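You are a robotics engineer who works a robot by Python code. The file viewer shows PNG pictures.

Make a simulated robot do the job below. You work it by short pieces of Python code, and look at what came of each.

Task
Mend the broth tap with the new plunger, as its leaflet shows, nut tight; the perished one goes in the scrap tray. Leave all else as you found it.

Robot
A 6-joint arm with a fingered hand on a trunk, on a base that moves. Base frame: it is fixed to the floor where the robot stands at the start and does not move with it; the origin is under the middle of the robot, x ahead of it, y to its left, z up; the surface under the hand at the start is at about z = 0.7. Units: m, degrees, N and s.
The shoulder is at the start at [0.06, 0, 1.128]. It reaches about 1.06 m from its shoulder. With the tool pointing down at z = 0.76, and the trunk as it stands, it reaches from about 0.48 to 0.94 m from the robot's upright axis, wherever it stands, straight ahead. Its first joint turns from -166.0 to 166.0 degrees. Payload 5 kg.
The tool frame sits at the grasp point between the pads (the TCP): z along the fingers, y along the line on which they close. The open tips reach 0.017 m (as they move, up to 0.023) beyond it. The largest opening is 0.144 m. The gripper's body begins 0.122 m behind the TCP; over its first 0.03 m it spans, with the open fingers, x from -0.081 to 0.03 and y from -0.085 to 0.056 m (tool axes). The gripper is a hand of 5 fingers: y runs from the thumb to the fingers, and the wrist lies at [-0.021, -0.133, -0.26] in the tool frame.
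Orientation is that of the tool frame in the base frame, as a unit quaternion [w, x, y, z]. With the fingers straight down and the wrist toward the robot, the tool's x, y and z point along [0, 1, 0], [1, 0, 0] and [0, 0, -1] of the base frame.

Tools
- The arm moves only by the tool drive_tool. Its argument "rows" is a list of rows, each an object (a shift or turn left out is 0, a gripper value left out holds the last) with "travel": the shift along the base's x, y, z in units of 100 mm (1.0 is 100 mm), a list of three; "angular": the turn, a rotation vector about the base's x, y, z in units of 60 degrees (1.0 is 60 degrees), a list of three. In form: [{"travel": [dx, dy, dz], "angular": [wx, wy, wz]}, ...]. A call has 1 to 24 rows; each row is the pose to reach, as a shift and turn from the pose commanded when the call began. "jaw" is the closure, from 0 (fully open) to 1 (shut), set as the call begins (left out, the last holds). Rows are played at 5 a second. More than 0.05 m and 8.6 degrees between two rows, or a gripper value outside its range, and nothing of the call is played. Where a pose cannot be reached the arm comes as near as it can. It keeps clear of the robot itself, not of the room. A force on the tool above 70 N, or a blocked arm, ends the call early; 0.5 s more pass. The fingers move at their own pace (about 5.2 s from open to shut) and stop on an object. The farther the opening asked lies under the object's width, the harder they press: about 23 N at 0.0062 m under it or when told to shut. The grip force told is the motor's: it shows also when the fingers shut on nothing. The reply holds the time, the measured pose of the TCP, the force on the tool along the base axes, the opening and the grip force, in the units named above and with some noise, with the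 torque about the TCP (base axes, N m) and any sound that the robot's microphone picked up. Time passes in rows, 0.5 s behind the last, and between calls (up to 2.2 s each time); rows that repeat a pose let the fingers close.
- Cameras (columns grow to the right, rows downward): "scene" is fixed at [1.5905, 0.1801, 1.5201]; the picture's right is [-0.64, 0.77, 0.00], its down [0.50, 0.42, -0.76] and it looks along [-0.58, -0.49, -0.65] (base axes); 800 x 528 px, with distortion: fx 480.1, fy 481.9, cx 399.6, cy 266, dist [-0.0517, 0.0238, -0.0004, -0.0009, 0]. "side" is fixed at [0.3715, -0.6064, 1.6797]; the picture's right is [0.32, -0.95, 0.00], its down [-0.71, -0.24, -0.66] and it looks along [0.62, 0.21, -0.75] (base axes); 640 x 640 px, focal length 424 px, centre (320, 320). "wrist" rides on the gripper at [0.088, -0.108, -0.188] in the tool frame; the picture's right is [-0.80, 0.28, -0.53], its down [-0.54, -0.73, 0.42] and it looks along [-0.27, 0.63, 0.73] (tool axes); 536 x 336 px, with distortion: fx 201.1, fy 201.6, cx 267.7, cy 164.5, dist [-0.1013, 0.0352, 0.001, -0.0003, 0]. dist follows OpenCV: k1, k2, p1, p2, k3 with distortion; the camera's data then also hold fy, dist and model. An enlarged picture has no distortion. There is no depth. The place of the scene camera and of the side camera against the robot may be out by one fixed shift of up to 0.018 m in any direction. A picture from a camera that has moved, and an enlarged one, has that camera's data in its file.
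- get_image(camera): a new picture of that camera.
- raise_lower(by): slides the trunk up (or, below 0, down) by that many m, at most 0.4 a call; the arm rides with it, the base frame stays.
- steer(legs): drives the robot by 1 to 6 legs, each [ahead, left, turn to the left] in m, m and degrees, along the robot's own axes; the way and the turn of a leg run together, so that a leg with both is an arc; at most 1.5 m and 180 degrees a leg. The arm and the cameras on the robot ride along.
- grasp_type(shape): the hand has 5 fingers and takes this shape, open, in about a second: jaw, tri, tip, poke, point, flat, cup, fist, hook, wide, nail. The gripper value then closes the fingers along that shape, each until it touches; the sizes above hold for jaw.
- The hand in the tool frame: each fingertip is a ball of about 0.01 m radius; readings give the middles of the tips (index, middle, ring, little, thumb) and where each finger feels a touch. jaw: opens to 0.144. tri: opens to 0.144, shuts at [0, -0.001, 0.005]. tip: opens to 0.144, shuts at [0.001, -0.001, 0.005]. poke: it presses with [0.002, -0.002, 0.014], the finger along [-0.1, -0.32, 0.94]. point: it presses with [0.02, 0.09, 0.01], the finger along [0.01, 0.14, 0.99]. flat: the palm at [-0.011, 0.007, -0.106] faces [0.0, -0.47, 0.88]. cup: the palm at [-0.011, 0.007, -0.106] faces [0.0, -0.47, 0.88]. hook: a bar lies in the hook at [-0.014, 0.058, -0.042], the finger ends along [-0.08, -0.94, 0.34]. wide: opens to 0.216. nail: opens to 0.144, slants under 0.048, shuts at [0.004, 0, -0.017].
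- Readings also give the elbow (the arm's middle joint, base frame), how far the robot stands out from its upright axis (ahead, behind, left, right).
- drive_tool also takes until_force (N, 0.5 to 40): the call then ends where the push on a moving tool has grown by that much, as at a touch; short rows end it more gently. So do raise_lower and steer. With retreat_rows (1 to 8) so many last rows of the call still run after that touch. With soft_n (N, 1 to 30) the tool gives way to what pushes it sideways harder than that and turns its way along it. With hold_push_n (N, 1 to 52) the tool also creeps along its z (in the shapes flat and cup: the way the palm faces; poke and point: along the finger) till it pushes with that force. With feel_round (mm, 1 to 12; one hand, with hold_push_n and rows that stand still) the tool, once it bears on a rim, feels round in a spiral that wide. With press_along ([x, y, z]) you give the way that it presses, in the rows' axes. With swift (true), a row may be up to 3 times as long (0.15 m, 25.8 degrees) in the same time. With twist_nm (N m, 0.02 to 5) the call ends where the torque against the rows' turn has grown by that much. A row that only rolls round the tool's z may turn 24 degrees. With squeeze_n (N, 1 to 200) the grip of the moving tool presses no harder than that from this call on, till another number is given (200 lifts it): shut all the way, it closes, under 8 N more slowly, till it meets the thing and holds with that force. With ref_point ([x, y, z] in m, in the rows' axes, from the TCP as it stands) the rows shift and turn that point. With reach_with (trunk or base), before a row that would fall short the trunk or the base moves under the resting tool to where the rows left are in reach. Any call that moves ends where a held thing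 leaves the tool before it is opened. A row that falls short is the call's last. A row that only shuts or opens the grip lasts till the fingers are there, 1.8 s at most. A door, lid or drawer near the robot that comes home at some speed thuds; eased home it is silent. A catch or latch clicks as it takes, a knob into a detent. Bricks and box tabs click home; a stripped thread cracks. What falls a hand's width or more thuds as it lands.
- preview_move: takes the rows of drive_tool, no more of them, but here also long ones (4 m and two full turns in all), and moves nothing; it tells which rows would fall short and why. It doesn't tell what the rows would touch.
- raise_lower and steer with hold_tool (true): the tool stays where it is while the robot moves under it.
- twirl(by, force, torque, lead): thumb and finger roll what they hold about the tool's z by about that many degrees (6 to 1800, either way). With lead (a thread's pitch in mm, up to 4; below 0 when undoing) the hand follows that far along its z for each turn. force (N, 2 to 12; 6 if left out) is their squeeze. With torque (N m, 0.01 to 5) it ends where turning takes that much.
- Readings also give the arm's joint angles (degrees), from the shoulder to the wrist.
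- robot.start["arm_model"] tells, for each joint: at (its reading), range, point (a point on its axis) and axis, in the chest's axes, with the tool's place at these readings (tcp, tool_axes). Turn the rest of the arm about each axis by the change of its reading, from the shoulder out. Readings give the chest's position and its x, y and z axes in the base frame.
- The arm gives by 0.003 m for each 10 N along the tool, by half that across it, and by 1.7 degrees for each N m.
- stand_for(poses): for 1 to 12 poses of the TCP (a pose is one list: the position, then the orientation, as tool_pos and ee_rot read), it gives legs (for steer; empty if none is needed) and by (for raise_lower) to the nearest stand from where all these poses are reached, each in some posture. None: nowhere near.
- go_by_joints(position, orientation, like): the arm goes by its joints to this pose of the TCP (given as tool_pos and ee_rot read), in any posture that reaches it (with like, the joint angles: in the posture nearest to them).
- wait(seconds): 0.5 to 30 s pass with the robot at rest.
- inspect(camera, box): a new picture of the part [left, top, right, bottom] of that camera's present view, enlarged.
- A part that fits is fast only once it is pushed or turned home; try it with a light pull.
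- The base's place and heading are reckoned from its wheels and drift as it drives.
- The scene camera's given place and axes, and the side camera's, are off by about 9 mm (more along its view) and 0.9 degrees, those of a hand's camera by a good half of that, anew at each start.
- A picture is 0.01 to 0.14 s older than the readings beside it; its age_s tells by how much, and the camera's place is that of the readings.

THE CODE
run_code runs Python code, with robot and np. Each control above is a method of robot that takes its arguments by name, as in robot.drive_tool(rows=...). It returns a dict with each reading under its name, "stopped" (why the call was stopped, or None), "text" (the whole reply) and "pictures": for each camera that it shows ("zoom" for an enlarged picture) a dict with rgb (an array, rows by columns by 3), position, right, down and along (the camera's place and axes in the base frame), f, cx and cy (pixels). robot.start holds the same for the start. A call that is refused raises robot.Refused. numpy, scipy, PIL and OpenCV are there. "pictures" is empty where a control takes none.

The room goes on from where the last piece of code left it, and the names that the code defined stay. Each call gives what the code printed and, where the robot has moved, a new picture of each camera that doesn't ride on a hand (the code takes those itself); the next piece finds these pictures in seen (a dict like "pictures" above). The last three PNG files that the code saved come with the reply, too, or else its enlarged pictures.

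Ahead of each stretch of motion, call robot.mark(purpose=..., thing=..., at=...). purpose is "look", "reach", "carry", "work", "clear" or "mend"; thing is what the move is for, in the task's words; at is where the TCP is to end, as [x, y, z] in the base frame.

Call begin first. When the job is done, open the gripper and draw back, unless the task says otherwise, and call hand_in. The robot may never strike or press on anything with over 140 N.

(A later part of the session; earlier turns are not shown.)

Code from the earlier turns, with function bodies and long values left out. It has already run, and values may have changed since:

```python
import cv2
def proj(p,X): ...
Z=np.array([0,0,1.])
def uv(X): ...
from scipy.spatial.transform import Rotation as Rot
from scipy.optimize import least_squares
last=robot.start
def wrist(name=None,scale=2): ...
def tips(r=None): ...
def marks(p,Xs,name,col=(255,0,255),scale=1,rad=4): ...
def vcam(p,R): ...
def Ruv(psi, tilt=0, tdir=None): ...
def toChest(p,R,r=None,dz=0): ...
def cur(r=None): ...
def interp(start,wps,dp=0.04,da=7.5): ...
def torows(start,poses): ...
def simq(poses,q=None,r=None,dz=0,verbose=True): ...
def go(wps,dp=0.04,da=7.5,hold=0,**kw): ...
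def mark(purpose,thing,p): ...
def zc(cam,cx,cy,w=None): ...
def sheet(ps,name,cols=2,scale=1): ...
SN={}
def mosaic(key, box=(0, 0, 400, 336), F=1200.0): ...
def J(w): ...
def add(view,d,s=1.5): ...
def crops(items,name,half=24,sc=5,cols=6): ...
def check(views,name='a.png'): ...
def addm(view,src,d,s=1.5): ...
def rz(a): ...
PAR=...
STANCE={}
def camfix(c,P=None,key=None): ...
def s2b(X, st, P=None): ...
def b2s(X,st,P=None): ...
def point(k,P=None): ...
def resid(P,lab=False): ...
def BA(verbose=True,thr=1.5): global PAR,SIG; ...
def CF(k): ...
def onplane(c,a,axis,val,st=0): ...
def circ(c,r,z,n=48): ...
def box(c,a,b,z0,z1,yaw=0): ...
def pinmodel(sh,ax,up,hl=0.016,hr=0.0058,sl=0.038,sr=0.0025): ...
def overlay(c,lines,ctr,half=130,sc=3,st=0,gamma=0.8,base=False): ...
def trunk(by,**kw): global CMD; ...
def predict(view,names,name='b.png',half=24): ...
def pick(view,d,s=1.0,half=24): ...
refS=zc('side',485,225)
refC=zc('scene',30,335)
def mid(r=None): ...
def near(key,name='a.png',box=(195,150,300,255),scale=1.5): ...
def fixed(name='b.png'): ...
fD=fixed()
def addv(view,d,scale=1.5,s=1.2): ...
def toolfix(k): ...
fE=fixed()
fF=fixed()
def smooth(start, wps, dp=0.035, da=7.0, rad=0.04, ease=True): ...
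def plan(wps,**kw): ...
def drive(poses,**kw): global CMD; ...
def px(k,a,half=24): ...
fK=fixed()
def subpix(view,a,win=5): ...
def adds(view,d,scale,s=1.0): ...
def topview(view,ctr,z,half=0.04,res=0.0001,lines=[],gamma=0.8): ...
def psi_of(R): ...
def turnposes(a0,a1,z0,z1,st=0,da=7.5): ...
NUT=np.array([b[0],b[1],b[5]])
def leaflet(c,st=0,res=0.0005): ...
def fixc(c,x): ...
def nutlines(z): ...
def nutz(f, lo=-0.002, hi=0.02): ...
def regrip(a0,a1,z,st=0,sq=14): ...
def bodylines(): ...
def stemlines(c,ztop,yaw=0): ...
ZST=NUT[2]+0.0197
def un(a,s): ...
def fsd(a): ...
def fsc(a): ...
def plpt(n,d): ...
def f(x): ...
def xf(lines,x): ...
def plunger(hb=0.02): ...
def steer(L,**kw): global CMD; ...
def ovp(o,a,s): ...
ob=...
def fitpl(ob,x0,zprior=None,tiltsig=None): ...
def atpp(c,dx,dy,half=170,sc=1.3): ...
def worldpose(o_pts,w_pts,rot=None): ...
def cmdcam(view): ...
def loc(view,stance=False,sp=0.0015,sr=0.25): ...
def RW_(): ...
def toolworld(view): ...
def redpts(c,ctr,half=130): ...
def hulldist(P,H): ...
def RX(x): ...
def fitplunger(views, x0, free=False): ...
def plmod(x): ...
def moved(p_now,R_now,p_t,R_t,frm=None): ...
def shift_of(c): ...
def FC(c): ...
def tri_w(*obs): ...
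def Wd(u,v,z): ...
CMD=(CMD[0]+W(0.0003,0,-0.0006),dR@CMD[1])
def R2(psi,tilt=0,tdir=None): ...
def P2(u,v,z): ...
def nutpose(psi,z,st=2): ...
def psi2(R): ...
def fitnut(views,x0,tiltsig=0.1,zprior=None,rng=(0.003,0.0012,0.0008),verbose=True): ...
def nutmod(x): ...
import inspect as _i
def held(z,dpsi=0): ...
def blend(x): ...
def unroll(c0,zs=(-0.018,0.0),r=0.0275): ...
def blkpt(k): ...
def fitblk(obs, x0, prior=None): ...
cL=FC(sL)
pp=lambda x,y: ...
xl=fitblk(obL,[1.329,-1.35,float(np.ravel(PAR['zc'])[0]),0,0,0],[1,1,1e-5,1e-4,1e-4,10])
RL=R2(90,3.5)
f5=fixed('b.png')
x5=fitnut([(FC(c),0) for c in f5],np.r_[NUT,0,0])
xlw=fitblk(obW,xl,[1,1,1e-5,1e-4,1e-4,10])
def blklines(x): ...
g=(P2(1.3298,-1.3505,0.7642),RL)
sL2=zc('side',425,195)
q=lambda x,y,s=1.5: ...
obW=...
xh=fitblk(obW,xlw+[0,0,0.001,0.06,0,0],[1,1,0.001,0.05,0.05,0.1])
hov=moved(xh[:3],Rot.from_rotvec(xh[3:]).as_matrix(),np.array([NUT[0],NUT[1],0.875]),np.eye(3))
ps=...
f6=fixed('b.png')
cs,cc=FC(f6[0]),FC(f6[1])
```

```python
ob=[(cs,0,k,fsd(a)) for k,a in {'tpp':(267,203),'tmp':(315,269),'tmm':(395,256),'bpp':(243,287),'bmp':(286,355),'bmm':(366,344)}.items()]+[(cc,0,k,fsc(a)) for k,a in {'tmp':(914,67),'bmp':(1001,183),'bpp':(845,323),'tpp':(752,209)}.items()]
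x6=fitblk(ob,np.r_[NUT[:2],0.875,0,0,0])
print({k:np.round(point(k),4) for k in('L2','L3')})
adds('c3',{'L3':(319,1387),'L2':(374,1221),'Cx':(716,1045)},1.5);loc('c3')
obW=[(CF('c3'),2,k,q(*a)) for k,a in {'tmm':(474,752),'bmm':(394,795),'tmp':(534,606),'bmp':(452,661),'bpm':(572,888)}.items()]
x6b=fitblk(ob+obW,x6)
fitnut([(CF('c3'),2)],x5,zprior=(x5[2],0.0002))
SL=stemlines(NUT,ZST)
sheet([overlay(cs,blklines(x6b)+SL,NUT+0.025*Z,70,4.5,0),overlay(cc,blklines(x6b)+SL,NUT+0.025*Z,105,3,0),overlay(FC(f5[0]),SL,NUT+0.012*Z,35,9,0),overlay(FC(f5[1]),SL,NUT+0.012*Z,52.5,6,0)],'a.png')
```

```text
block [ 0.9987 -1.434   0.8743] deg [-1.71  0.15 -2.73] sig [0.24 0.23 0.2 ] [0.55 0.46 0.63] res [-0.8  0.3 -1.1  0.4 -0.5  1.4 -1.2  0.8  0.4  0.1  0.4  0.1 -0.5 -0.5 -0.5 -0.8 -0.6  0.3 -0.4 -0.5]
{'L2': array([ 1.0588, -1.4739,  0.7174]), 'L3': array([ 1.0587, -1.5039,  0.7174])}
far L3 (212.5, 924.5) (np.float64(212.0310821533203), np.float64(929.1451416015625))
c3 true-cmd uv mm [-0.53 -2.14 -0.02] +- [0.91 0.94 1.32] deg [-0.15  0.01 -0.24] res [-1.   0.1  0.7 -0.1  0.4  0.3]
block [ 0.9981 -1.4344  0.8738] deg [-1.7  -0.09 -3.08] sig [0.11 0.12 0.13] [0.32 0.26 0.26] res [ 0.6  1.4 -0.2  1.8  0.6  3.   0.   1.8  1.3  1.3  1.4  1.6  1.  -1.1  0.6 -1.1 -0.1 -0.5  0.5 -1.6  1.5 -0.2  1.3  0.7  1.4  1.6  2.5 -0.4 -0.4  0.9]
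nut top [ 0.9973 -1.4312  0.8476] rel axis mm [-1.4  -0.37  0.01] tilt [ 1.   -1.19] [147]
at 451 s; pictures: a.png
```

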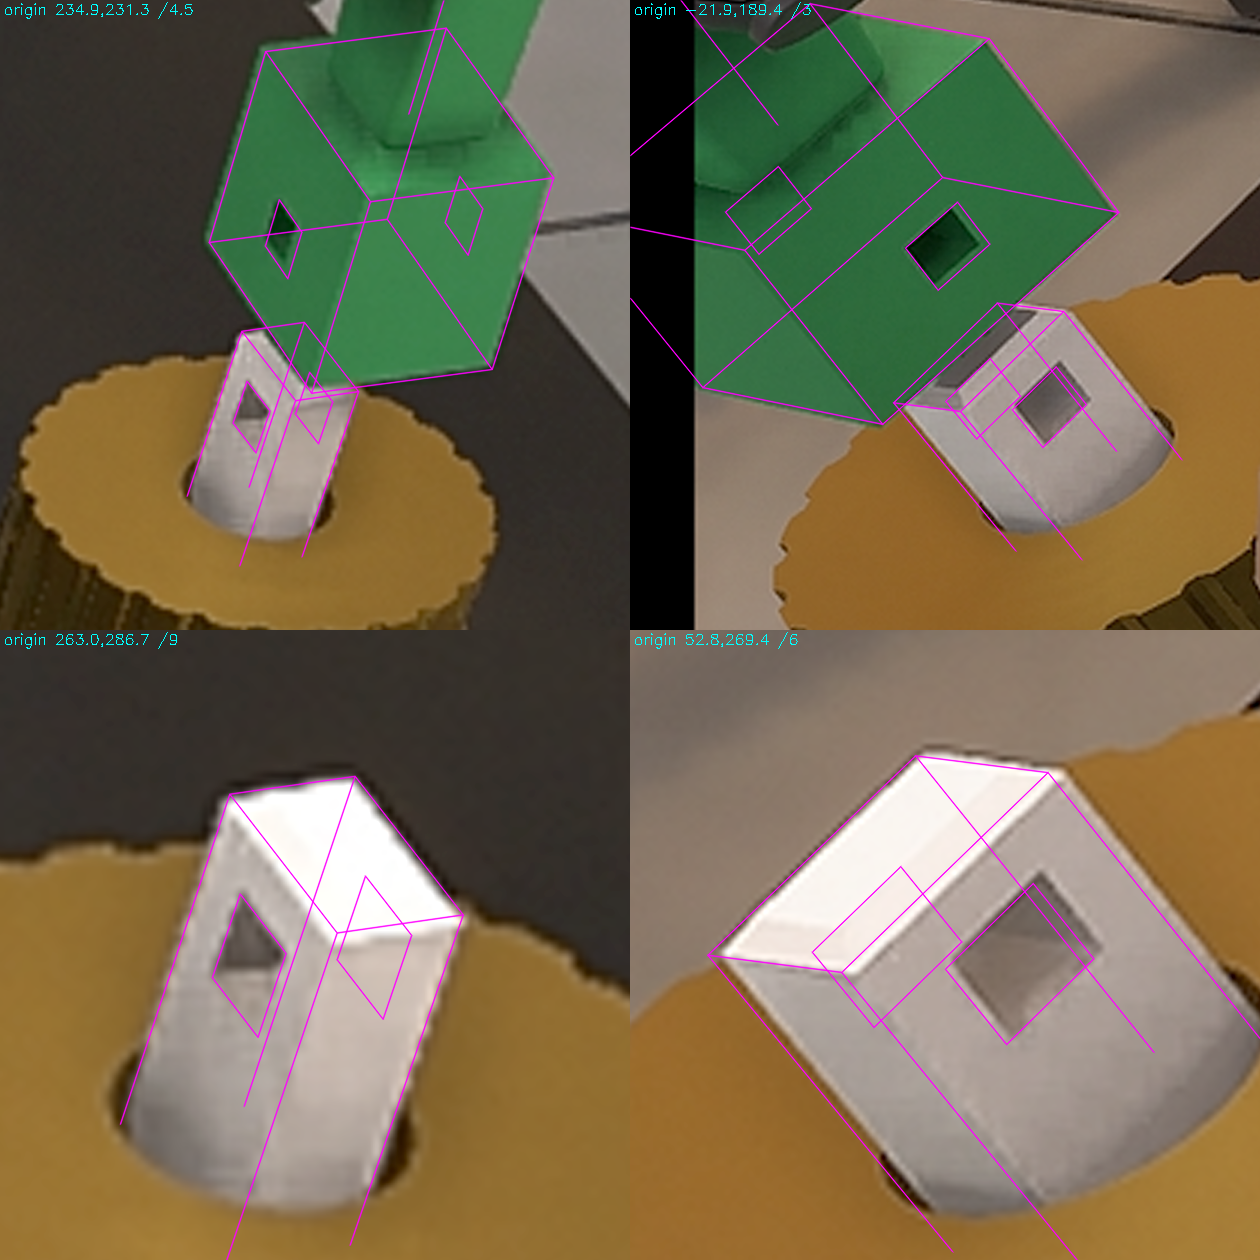

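```python
STEM=NUT+np.array([-0.00055,0,0])
xb=np.r_[x6[:3],(x6[3:]+x6b[3:])/2];C1=CMD
def heldL(z,du=0,dv=0): return moved(xb[:3],Rot.from_rotvec(xb[3:]).as_matrix(),np.array([STEM[0]+du,STEM[1]+dv,z]),np.eye(3),C1)
drive(interp(CMD,[heldL(0.8688)],dp=0.0025,da=1.5))
f7=fixed('b.png');cs,cc=FC(f7[0]),FC(f7[1]);xt=np.r_[STEM[:2],0.8688,0,0,0]
sheet([overlay(cs,blklines(xt),NUT+0.025*Z,70,4.5,0),overlay(cc,blklines(xt),NUT+0.025*Z,105,3,0)],'a.png')
```

```text
t: 452.4 | tool_pos: [1.6123, -0.7297, 0.9296] | contact_force: [-0.3, -0.1, -0.1] | torque: [-0.03, 0.0, 0.01] | width: 0.008 | grip_force: 10.0 | touch: [[0.0021, 0.0035, 0.0063], -, -, -, [0.0011, -0.0104, 0.0042]] | joint angles: [77.9, 16.1, 0.0, 94.7, -32.2, 39.2, 23.2] | joints allow a turn about the tool's z of: [100.0, -120.0]
  err uv [ 1.2  0.2 -1.8] 1.08 uv [ 1.0214 -1.4453  0.9296]
at 452 s; pictures: scene, side, b.png, a.png
```

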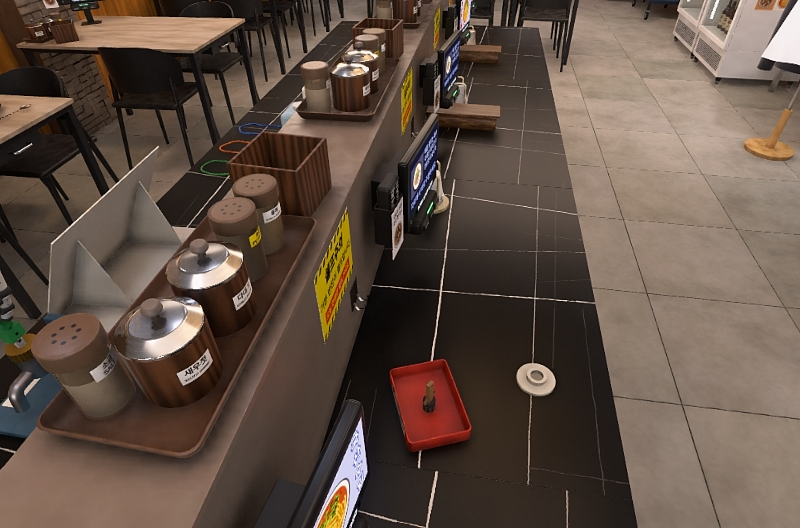

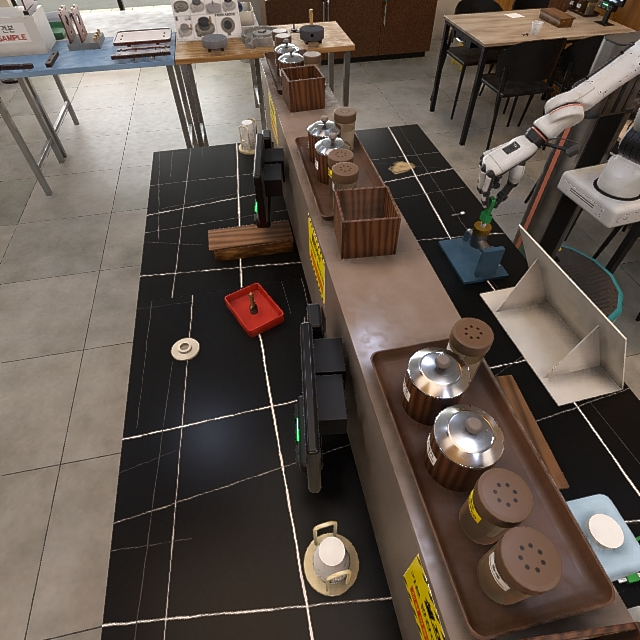

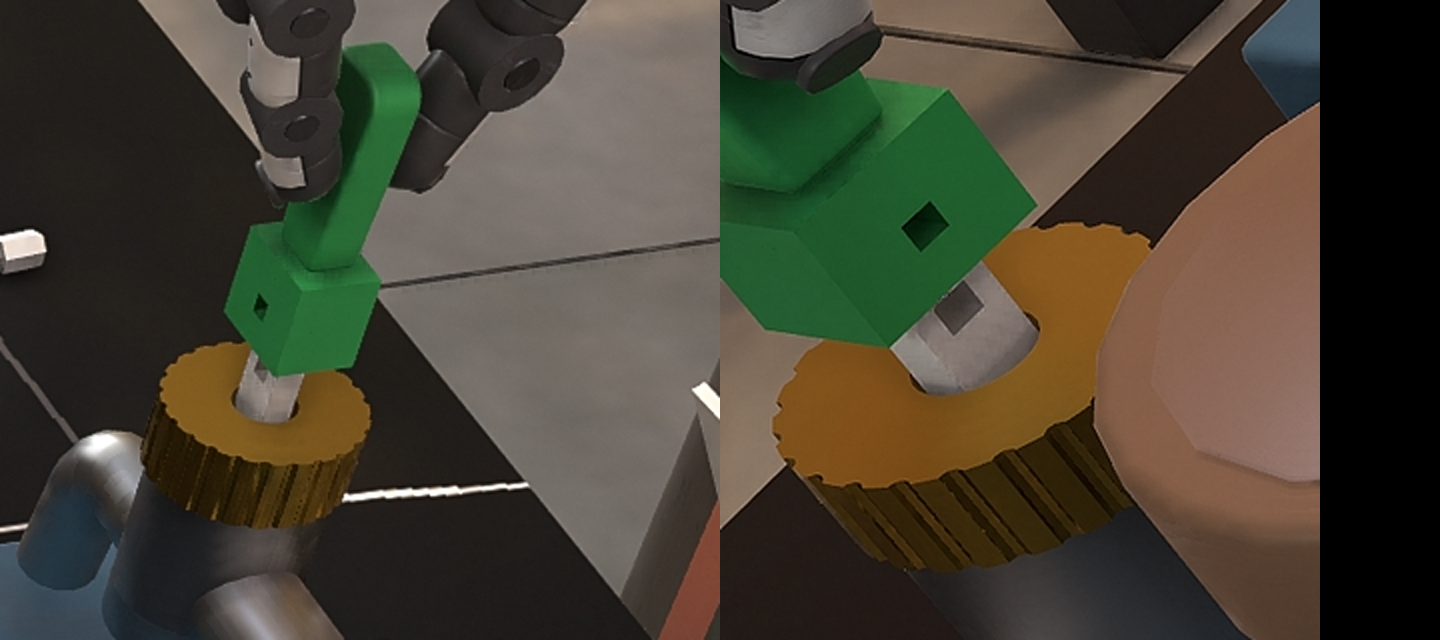

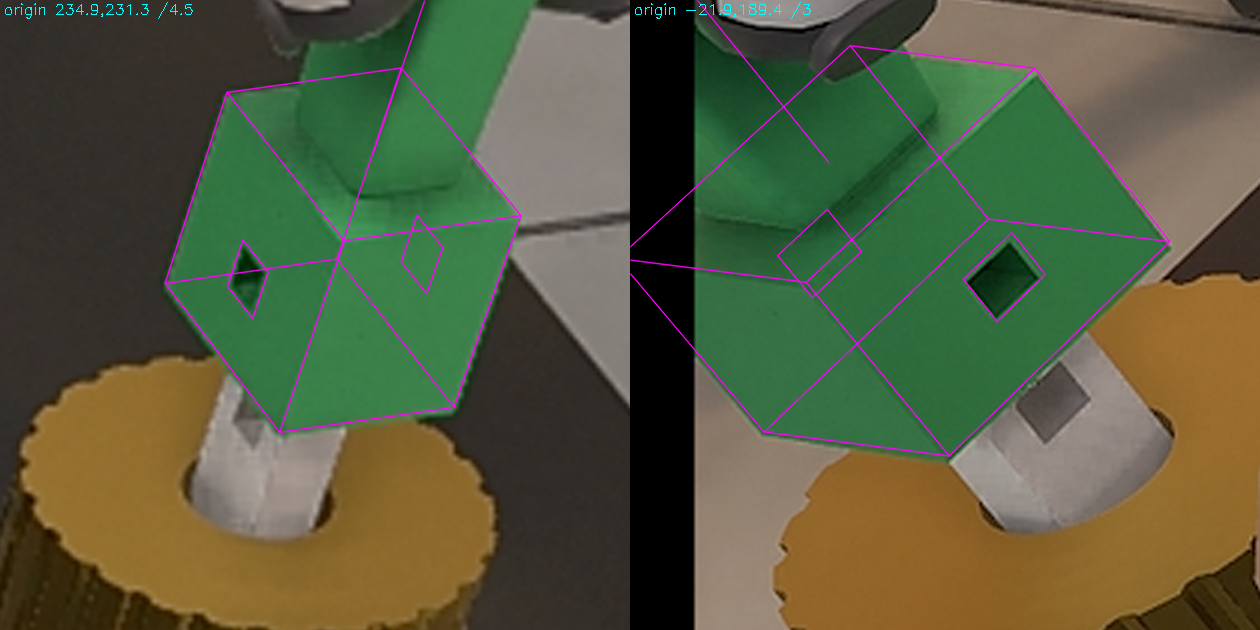

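```python
r=drive(interp(CMD,[heldL(0.864)+(0.002,),heldL(0.852)+(0.004,),heldL(0.8476)+(0.0015,)]),until_force=2.5)
f7=fixed('b.png');cs,cc=FC(f7[0]),FC(f7[1]);xt=np.r_[STEM[:2],0.8475,0,0,0]
sheet([overlay(cs,blklines(xt),NUT+0.015*Z,70,4.5,0),overlay(cc,blklines(xt),NUT+0.015*Z,105,3,0)],'a.png');print(last['fingertips'])
```

```text
t: 454.6 | tool_pos: [1.6139, -0.7284, 0.9107] | contact_force: [-0.4, 1.5, -0.6] | torque: [0.01, 0.02, -0.03] | width: 0.008 | grip_force: 10.6 | touch: [[0.0022, 0.0043, 0.0063], -, -, -, [0.0011, -0.0098, 0.0039]] | joint angles: [78.0, 17.0, 0.0, 96.5, -32.9, 36.3, 25.8] | joints allow a turn about the tool's z of: [100.0, -10.0]
  err uv [3.2 0.5 0.5] 1.22 uv [ 1.0234 -1.4449  0.9107]
[[0.0022, 0.0105, 0.0072], [-0.0126, -0.0029, -0.0841], [-0.0353, -0.0056, -0.0933], [-0.0522, -0.007, -0.1005], [0.0017, -0.0177, 0.0043]]
at 455 s; pictures: scene, side, b.png, a.png
```

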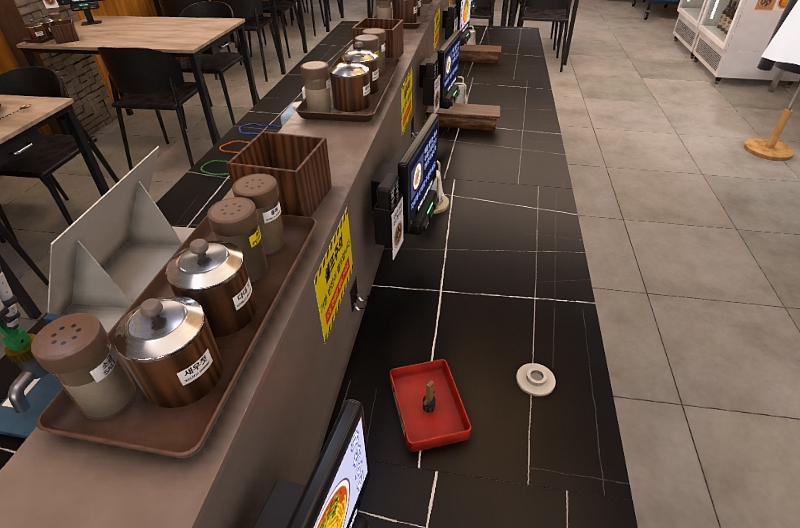

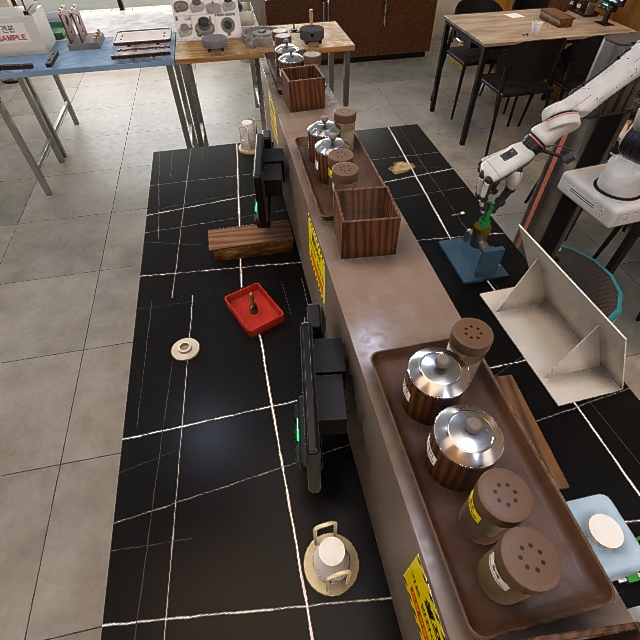

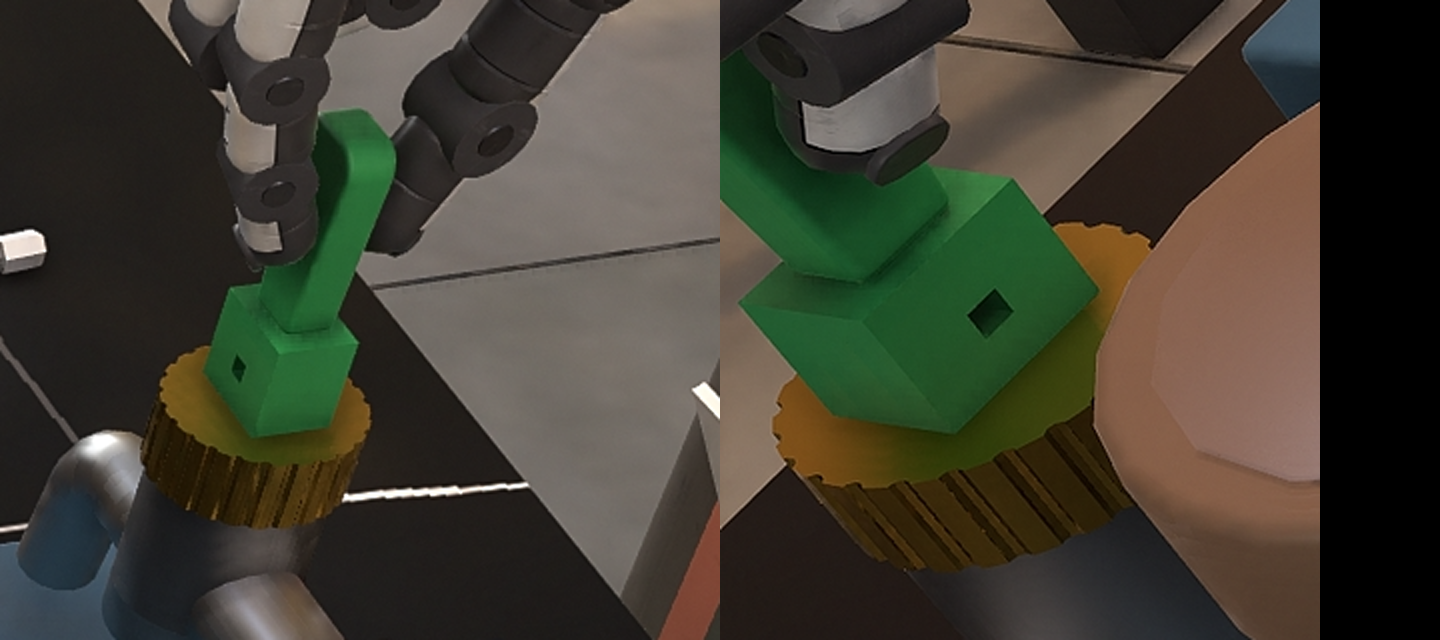

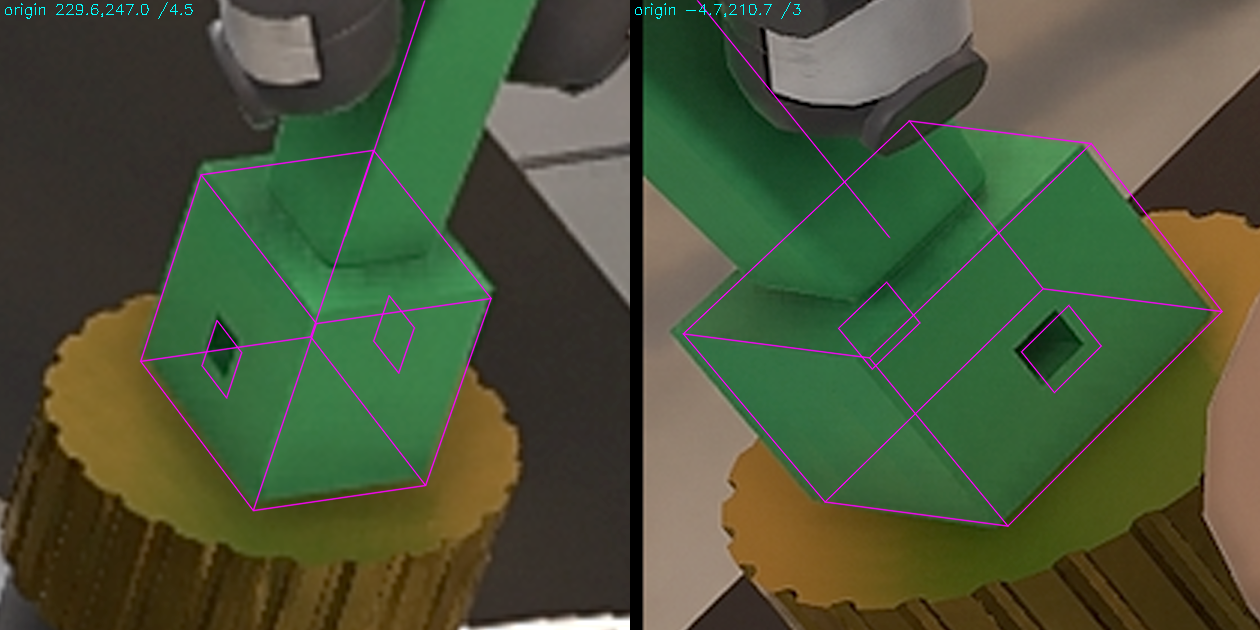

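```python
ob=[(cs,0,k,fsd(a)) for k,a in {'tpp':(230,288),'tmp':(277,353),'tmm':(358,342),'bpp':(205,372),'bmp':(254,437),'bmm':(331,428)}.items()]+[(cc,0,k,fsc(a)) for k,a in {'tmp':(1014,178),'bmp':(1100,291),'bpp':(954,433),'tpp':(862,318),'tpm':(740,300),'bpm':(832,415)}.items()]
x7=fitblk(ob,xt)
def edgeblk(f,x0,verbose=True):
    # refine by the block's outline against its surroundings, in both fixed cameras
    ED=[[('tpp','bpp'),('bpp','bmp'),('bmp','bmm'),('bmm','tmm')],[('tmp','bmp'),('bmp','bpp'),('bpp','bpm'),('bpm','tpm')]]
    PT=[[('tpp','tpm',0.08,0.3),('tmm','tpm',0.06,0.3)],[('tmp','tmm',0.08,0.4),('tpm','tmm',0.04,0.18)]]
    x=np.array(x0,float);C=[FC(c) for c in f]
    for w in(4,2.5,2):
        M=[]
        for c,ed,pt in zip(C,ED,PT):
            im=c['rgb'].astype(np.float32);g=cv2.GaussianBlur(im[...,1]-im[...,0],(0,0),0.6);R=Rot.from_rotvec(x[3:]).as_matrix()
            P_=lambda k:proj(c,s2b(x[:3]+R@blkpt(k),0));ctr=proj(c,s2b(x[:3]+0.013*Z,0))
            for a,b,t0,t1 in [e+(0.1,0.9) for e in ed]+pt:
                A,B=P_(a),P_(b);d=(B-A)/np.linalg.norm(B-A);n=np.array([-d[1],d[0]]);n*=np.sign(n@(A-ctr))
                for t in np.arange(t0,t1,0.04):
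                    s=np.linspace(-w,w,41);m=(A+(B-A)*t+s[:,None]*n).astype(np.float32)
                    if m[:,0].min()<2: continue
                    v=ndi.map_coordinates(g,[m[:,1],m[:,0]],order=1);gr=-np.gradient(ndi.gaussian_filter1d(v,3));j=gr.argmax()
                    if v[0]-v[-1]>25 and 2<j<38:
                        ww=np.clip(gr-0.4*gr[j],0,None);M.append((c,a,b,A+(B-A)*t+n*(s@ww)/ww.sum()))
        def fn(x):
            R=Rot.from_rotvec(x[3:]).as_matrix();r=[];ca={}
            for c,a,b,m in M:
                for k in(a,b):
                    if (id(c),k) not in ca: ca[id(c),k]=proj(c,s2b(x[:3]+R@blkpt(k),0))
                A,B=ca[id(c),a],ca[id(c),b];d=(B-A)/np.linalg.norm(B-A);r.append(d[0]*(m-A)[1]-d[1]*(m-A)[0])
            return np.array(r)
        x=least_squares(fn,x,x_scale=[1e-3]*3+[.02]*3,loss='soft_l1',f_scale=0.5).x
    if verbose: print('block rel stem mm',np.round((x[:3]-STEM)*1000,2),'deg',np.round(np.degrees(x[3:]),2),len(M),'rms',np.std(fn(x)).round(2))
    return x
from scipy import ndimage as ndi
x7=edgeblk(f7,x7);print('orig');edgeblk((refS,refC),np.r_[NUT,0,0,0]);edgeblk(fD,np.r_[NUT,0,0,0])
f7b=fixed('b.png');x7=edgeblk(f7b,x7)
def dif(a,b):
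    A,B=FC(a),FC(b);M=np.float32([[1,0,A['cx']-B['cx']],[0,1,A['cy']-B['cy']]]);w=cv2.warpAffine(b['rgb'],M,b['rgb'].shape[1::-1])
    return np.clip(128+2*(a['rgb'].astype(int)-w),0,255).astype(np.uint8)
sheet([dif(fK[0],f5[0]),dif(fK[1],f5[1])],'a.png')
```

```text
block [ 0.9986 -1.4313  0.8483] deg [-0.72 -0.11 -1.  ] sig [0.19 0.21 0.18] [0.45 0.41 0.5 ] res [-0.1  0.2  1.1  0.9 -0.1  0.8 -0.5 -0.5 -0.9  0.4 -0.6 -0.7 -0.  -0.2 -0.3 -0.6 -0.4 -0.4  0.3  1.  -0.3  0.5  0.1 -0.9]
block rel stem mm [ 0.8  -0.06  0.61] deg [ 0.35 -0.43 -0.02] 178 rms 0.25
orig
block rel stem mm [ 0.61  0.03 -0.09] deg [ 0.08 -0.2   0.1 ] 165 rms 0.2
block rel stem mm [ 0.6   0.06 -0.06] deg [ 0.21 -0.23  0.14] 153 rms 0.19
block rel stem mm [ 0.79 -0.07  0.61] deg [ 0.33 -0.42 -0.04] 177 rms 0.25
at 455 s; pictures: b.png, a.png
```

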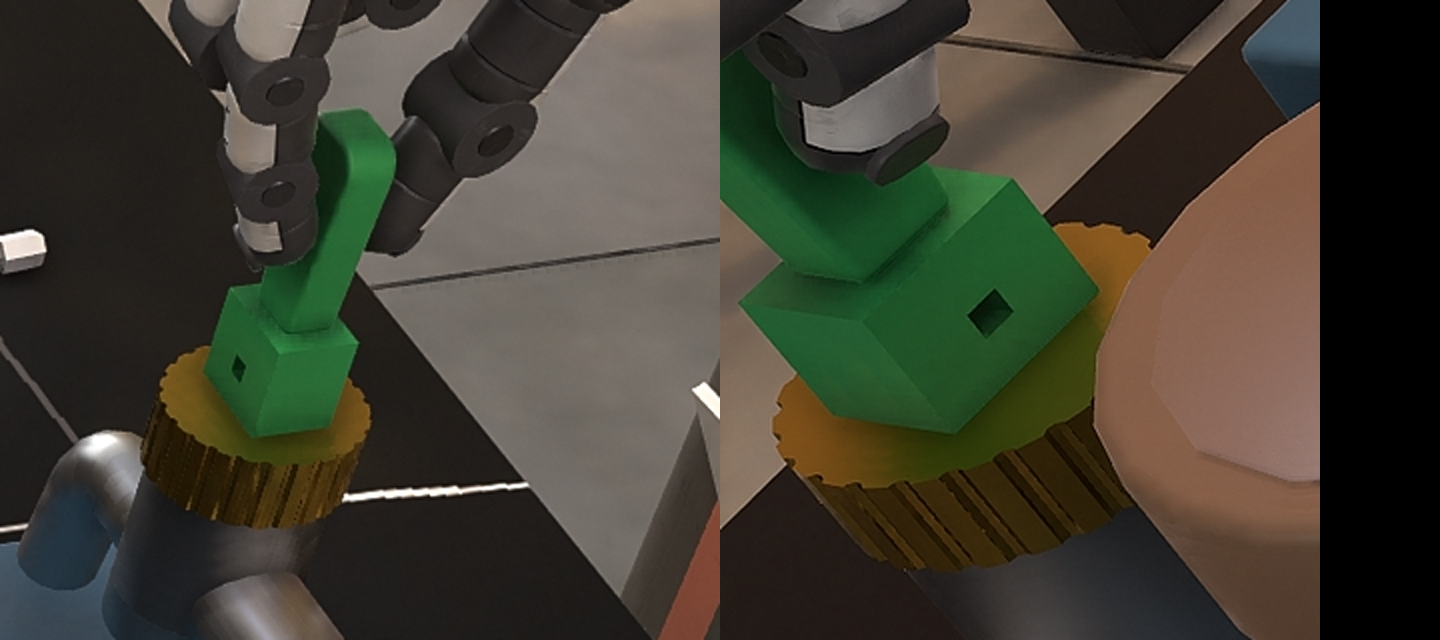

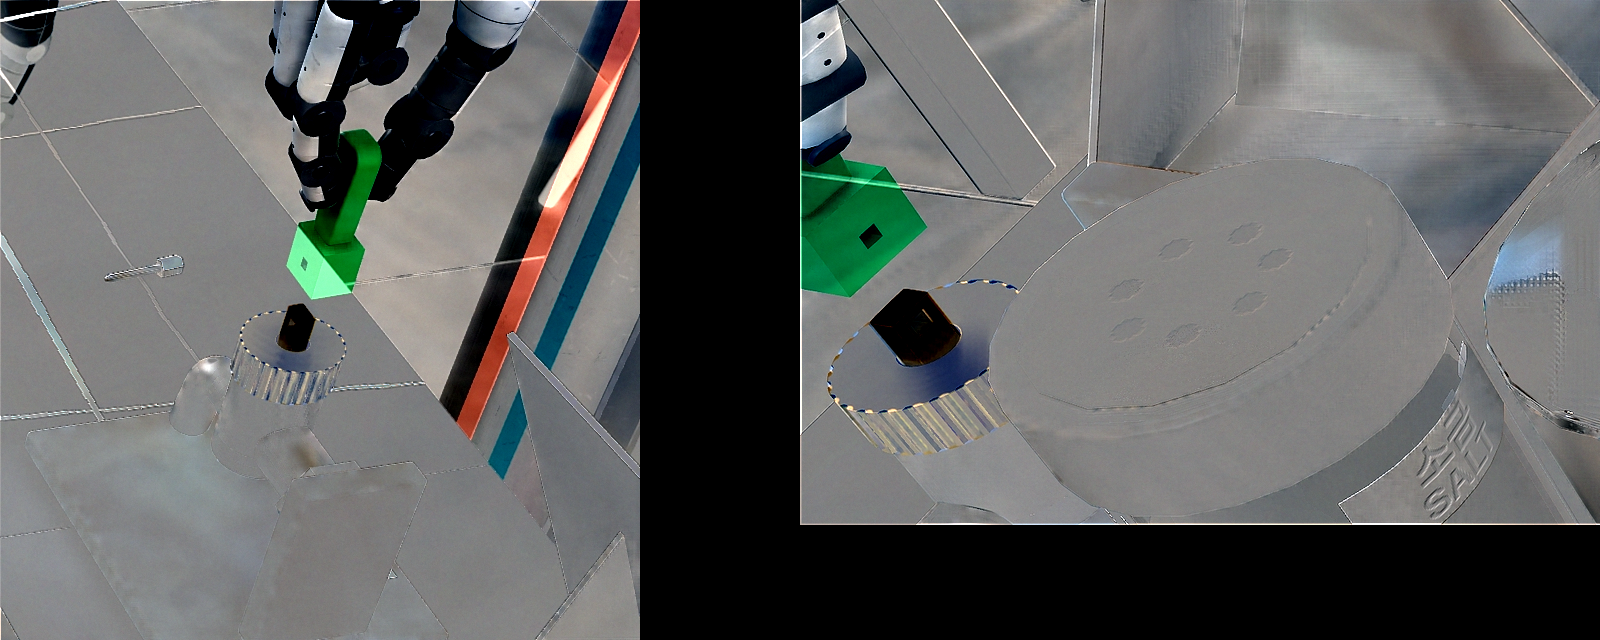

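```python
r=drive([heldL(0.8473,-0.0007),heldL(0.8466,-0.0007)])
f7=fixed('b.png');x7=edgeblk(f7,x7);fitnut([(FC(c),0) for c in f7],x5)
print(last['fingertips'])
```

```text
t: 455.1 | tool_pos: [1.6129, -0.7291, 0.9105] | contact_force: [-0.4, 0.3, -1.6] | torque: [-0.02, -0.05, 0.02] | width: 0.008 | grip_force: 10.0 | touch: [[0.0025, 0.0035, 0.0058], -, -, -, [0.0007, -0.0099, 0.0046]] | joint angles: [77.9, 17.0, 0.0, 96.5, -33.0, 36.3, 25.9] | joints allow a turn about the tool's z of: [100.0, -10.0]
  err uv [2.7 0.4 1.3] 1.22 uv [ 1.0222 -1.445   0.9105]
block rel stem mm [ 0.28 -0.32  0.35] deg [ 0.41 -0.55 -0.06] 176 rms 0.24
nut top [ 0.9982 -1.4308  0.8474] rel axis mm [-0.55  0.02 -0.16] tilt [-0.27  0.19] [97, 67]
[[0.0022, 0.0105, 0.0072], [-0.0126, -0.0029, -0.0841], [-0.0353, -0.0056, -0.0933], [-0.0522, -0.007, -0.1005], [0.0017, -0.0177, 0.0043]]
at 455 s; pictures: scene, side, b.png
```

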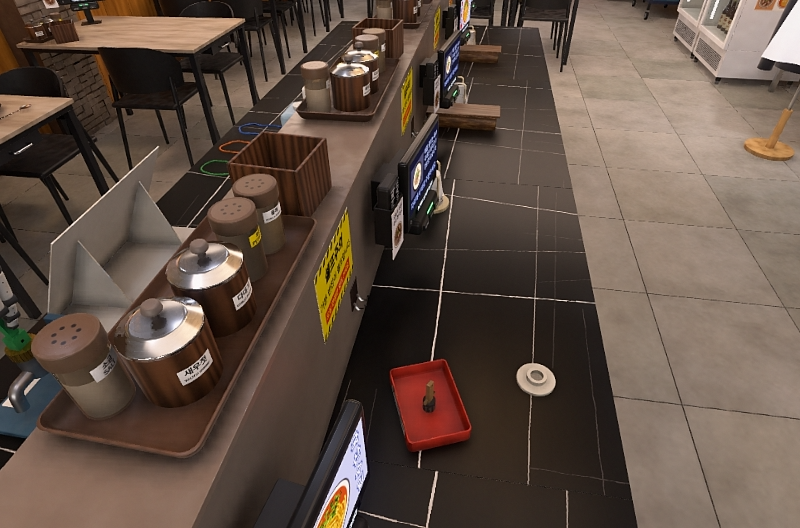

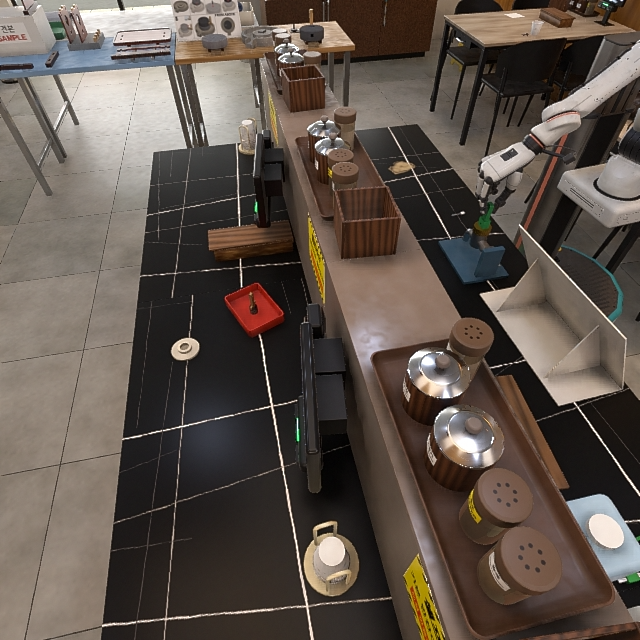

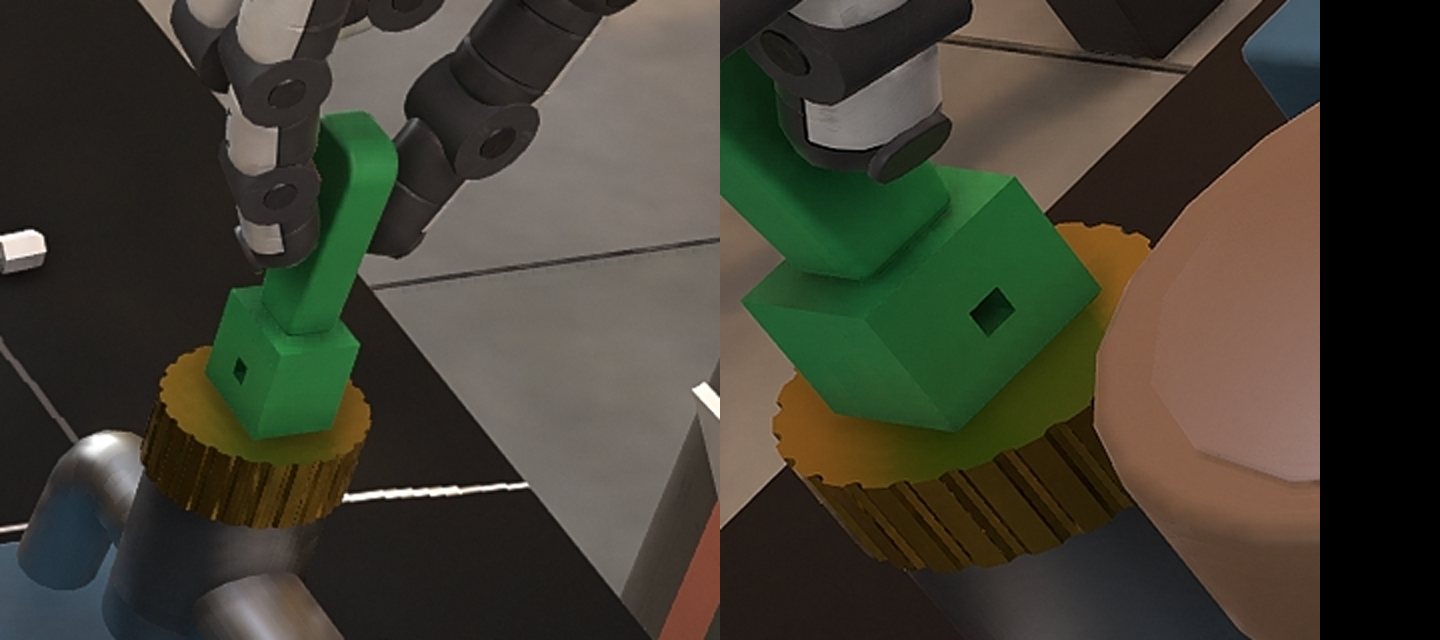

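```python
def cr(f): return [cv2.resize(f[0]['rgb'][140:460,160:520],None,fx=2,fy=2,interpolation=cv2.INTER_CUBIC),cv2.resize(f[1]['rgb'][170:490,:300],None,fx=2,fy=2,interpolation=cv2.INTER_CUBIC)]
sheet(cr(fE)+cr(fF),'a.png')
sheet([SN['E'],SN['F'],SN['G']],'b.png',3,1.0)
print([SN[k]['rgb'].shape for k in 'EFGH'])
pm=pinmodel([1.2588,-1.507,0.706],[-0.03,1,0],[1,0,0],hl=0.014,sl=0.037)
sheet([overlay(cL,pm,[1.259,-1.495,0.705],55,5,0),overlay(CF('H'),pm,[1.259,-1.495,0.705],137.5,2,0),overlay(CF('a1'),pm,[1.259,-1.495,0.705],91.6,3,2)],'c.png',3)
```

```text
[(642, 660, 3), (642, 660, 3), (642, 660, 3), (1313, 1130, 3)]
at 455 s; pictures: a.png, b.png, c.png
```

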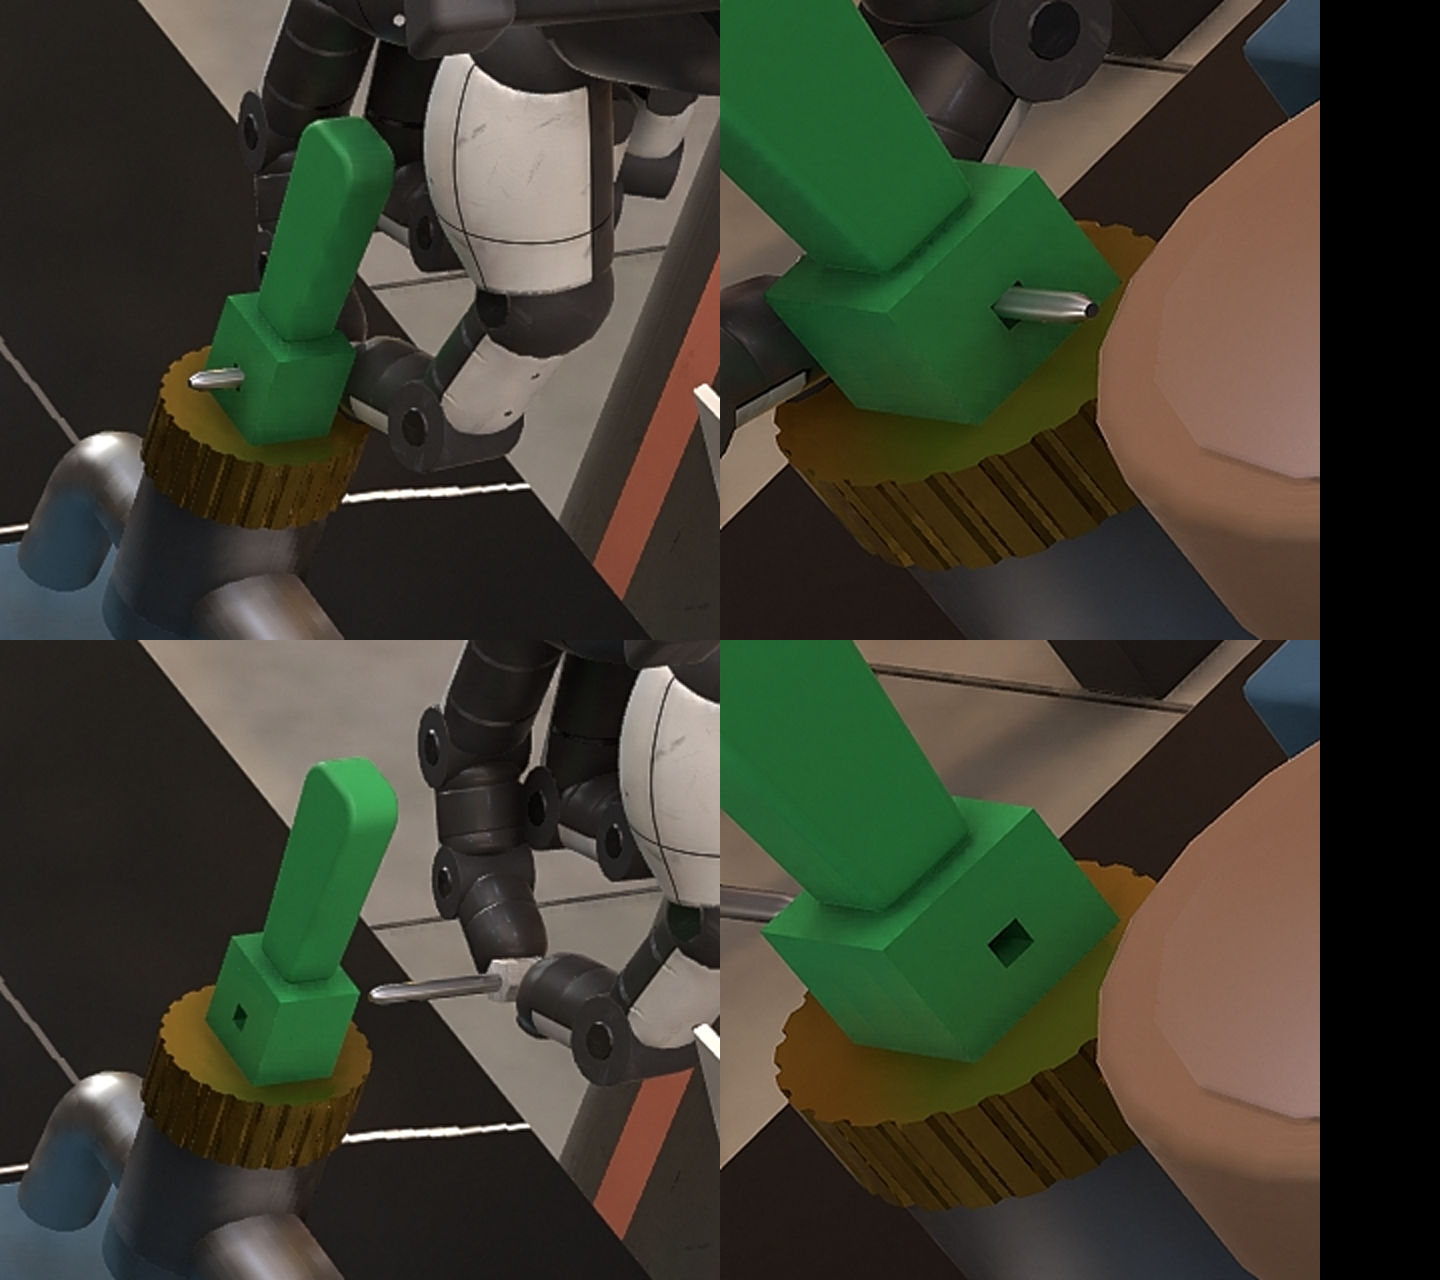

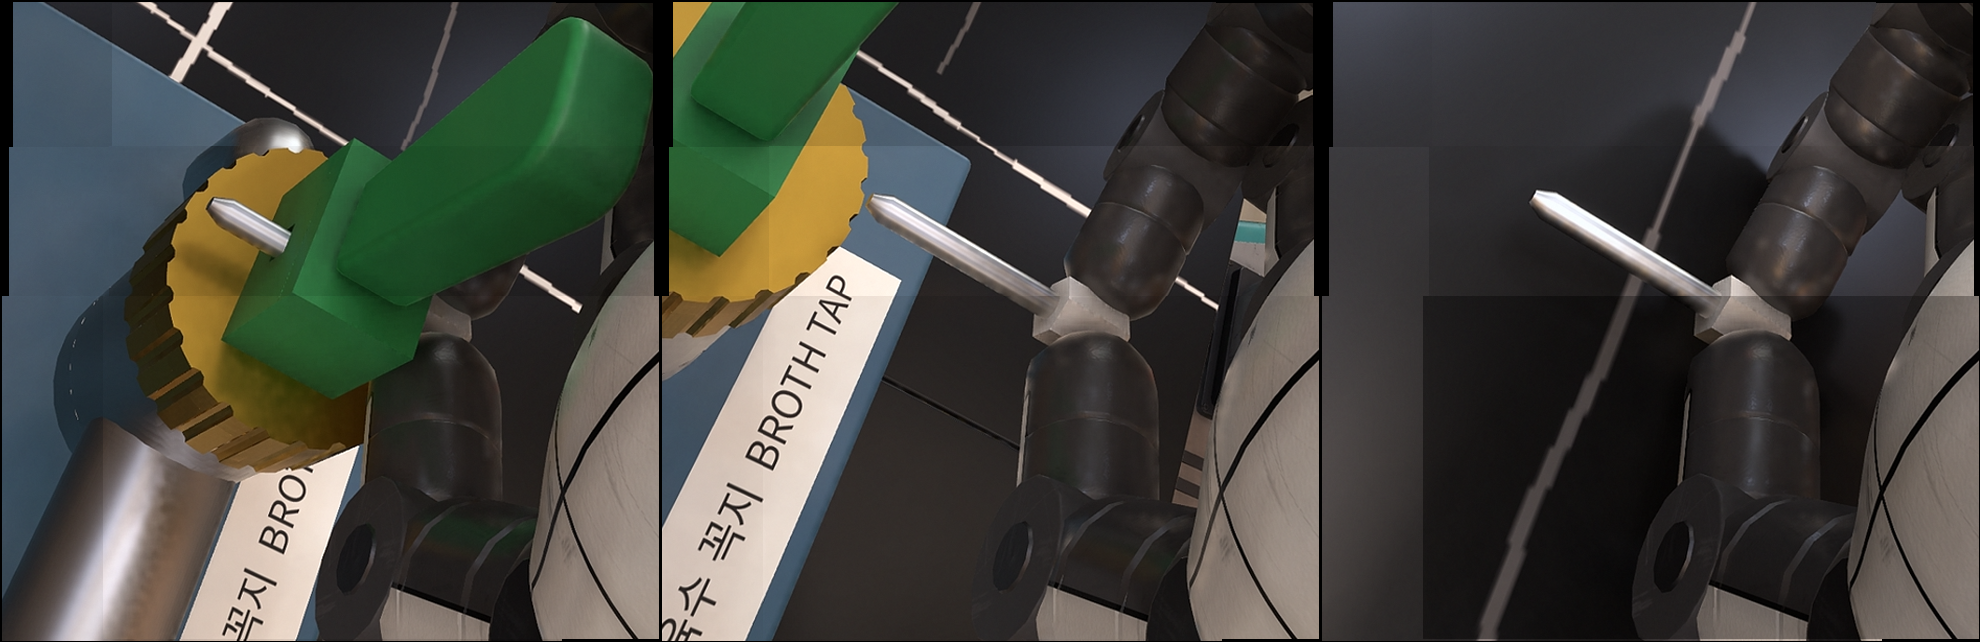

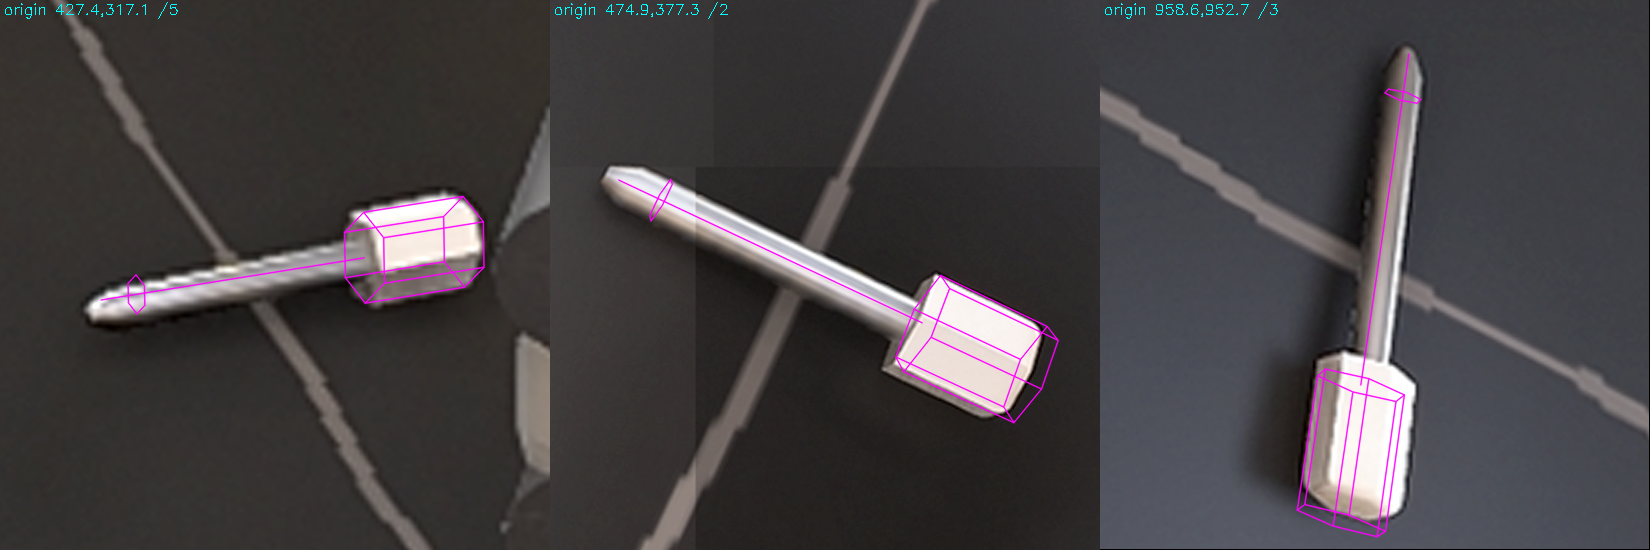

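```python
drive([heldL(0.8457,-0.0008,0.0002)])
clr=(P2(1.065,-1.445,0.955),R2(75))
mark('clear','lever',clr[0])
ps=plan([(CMD[0]+Wd(0.008,0,0.03),CMD[1]),clr],dp=0.028,rad=0.03)
drive([CMD]*4+ps,jaw=J(0.06))
f8=fixed('b.png');x8=edgeblk(f8,x7)
```

```text
t: 455.6 | tool_pos: [1.6133, -0.7304, 0.9097] | contact_force: [-0.1, 0.1, 1.6] | torque: [-0.03, 0.01, 0.01] | width: 0.0081 | grip_force: 10.3 | touch: [[0.0017, 0.0038, 0.0054], -, -, -, [0.0012, -0.0097, 0.0044]] | joint angles: [78.0, 17.1, 0.0, 96.5, -33.0, 36.2, 26.0] | joints allow a turn about the tool's z of: [100.0, -10.0]
  err uv [ 2.5 -1.1  1.4] 1.22 uv [ 1.0219 -1.4464  0.9097]
6 rows; max dq [1. 1. 0. 1. 3. 3. 4.] end [ 81.  12.   0.  96. -39.  48.  31.] min|j6| 36.0 err 0.0
t: 459.2 | tool_pos: [1.6794, -0.7073, 0.9556] | contact_force: [0.4, 0.0, 0.8] | torque: [-0.02, 0.02, 0.02] | width: 0.0588 | grip_force: 0.0 | joint angles: [81.7, 12.0, 0.0, 95.9, -38.6, 48.5, 31.6] | joints allow a turn about the tool's z of: [100.0, -130.0]
  err uv [2.  1.4 0.6] 0.77 uv [ 1.0906 -1.4599  0.9556]
block rel stem mm [ 0.18 -0.25 -0.03] deg [ 0.42 -0.3  -0.1 ] 179 rms 0.23
at 459 s; pictures: scene, side, b.png
```

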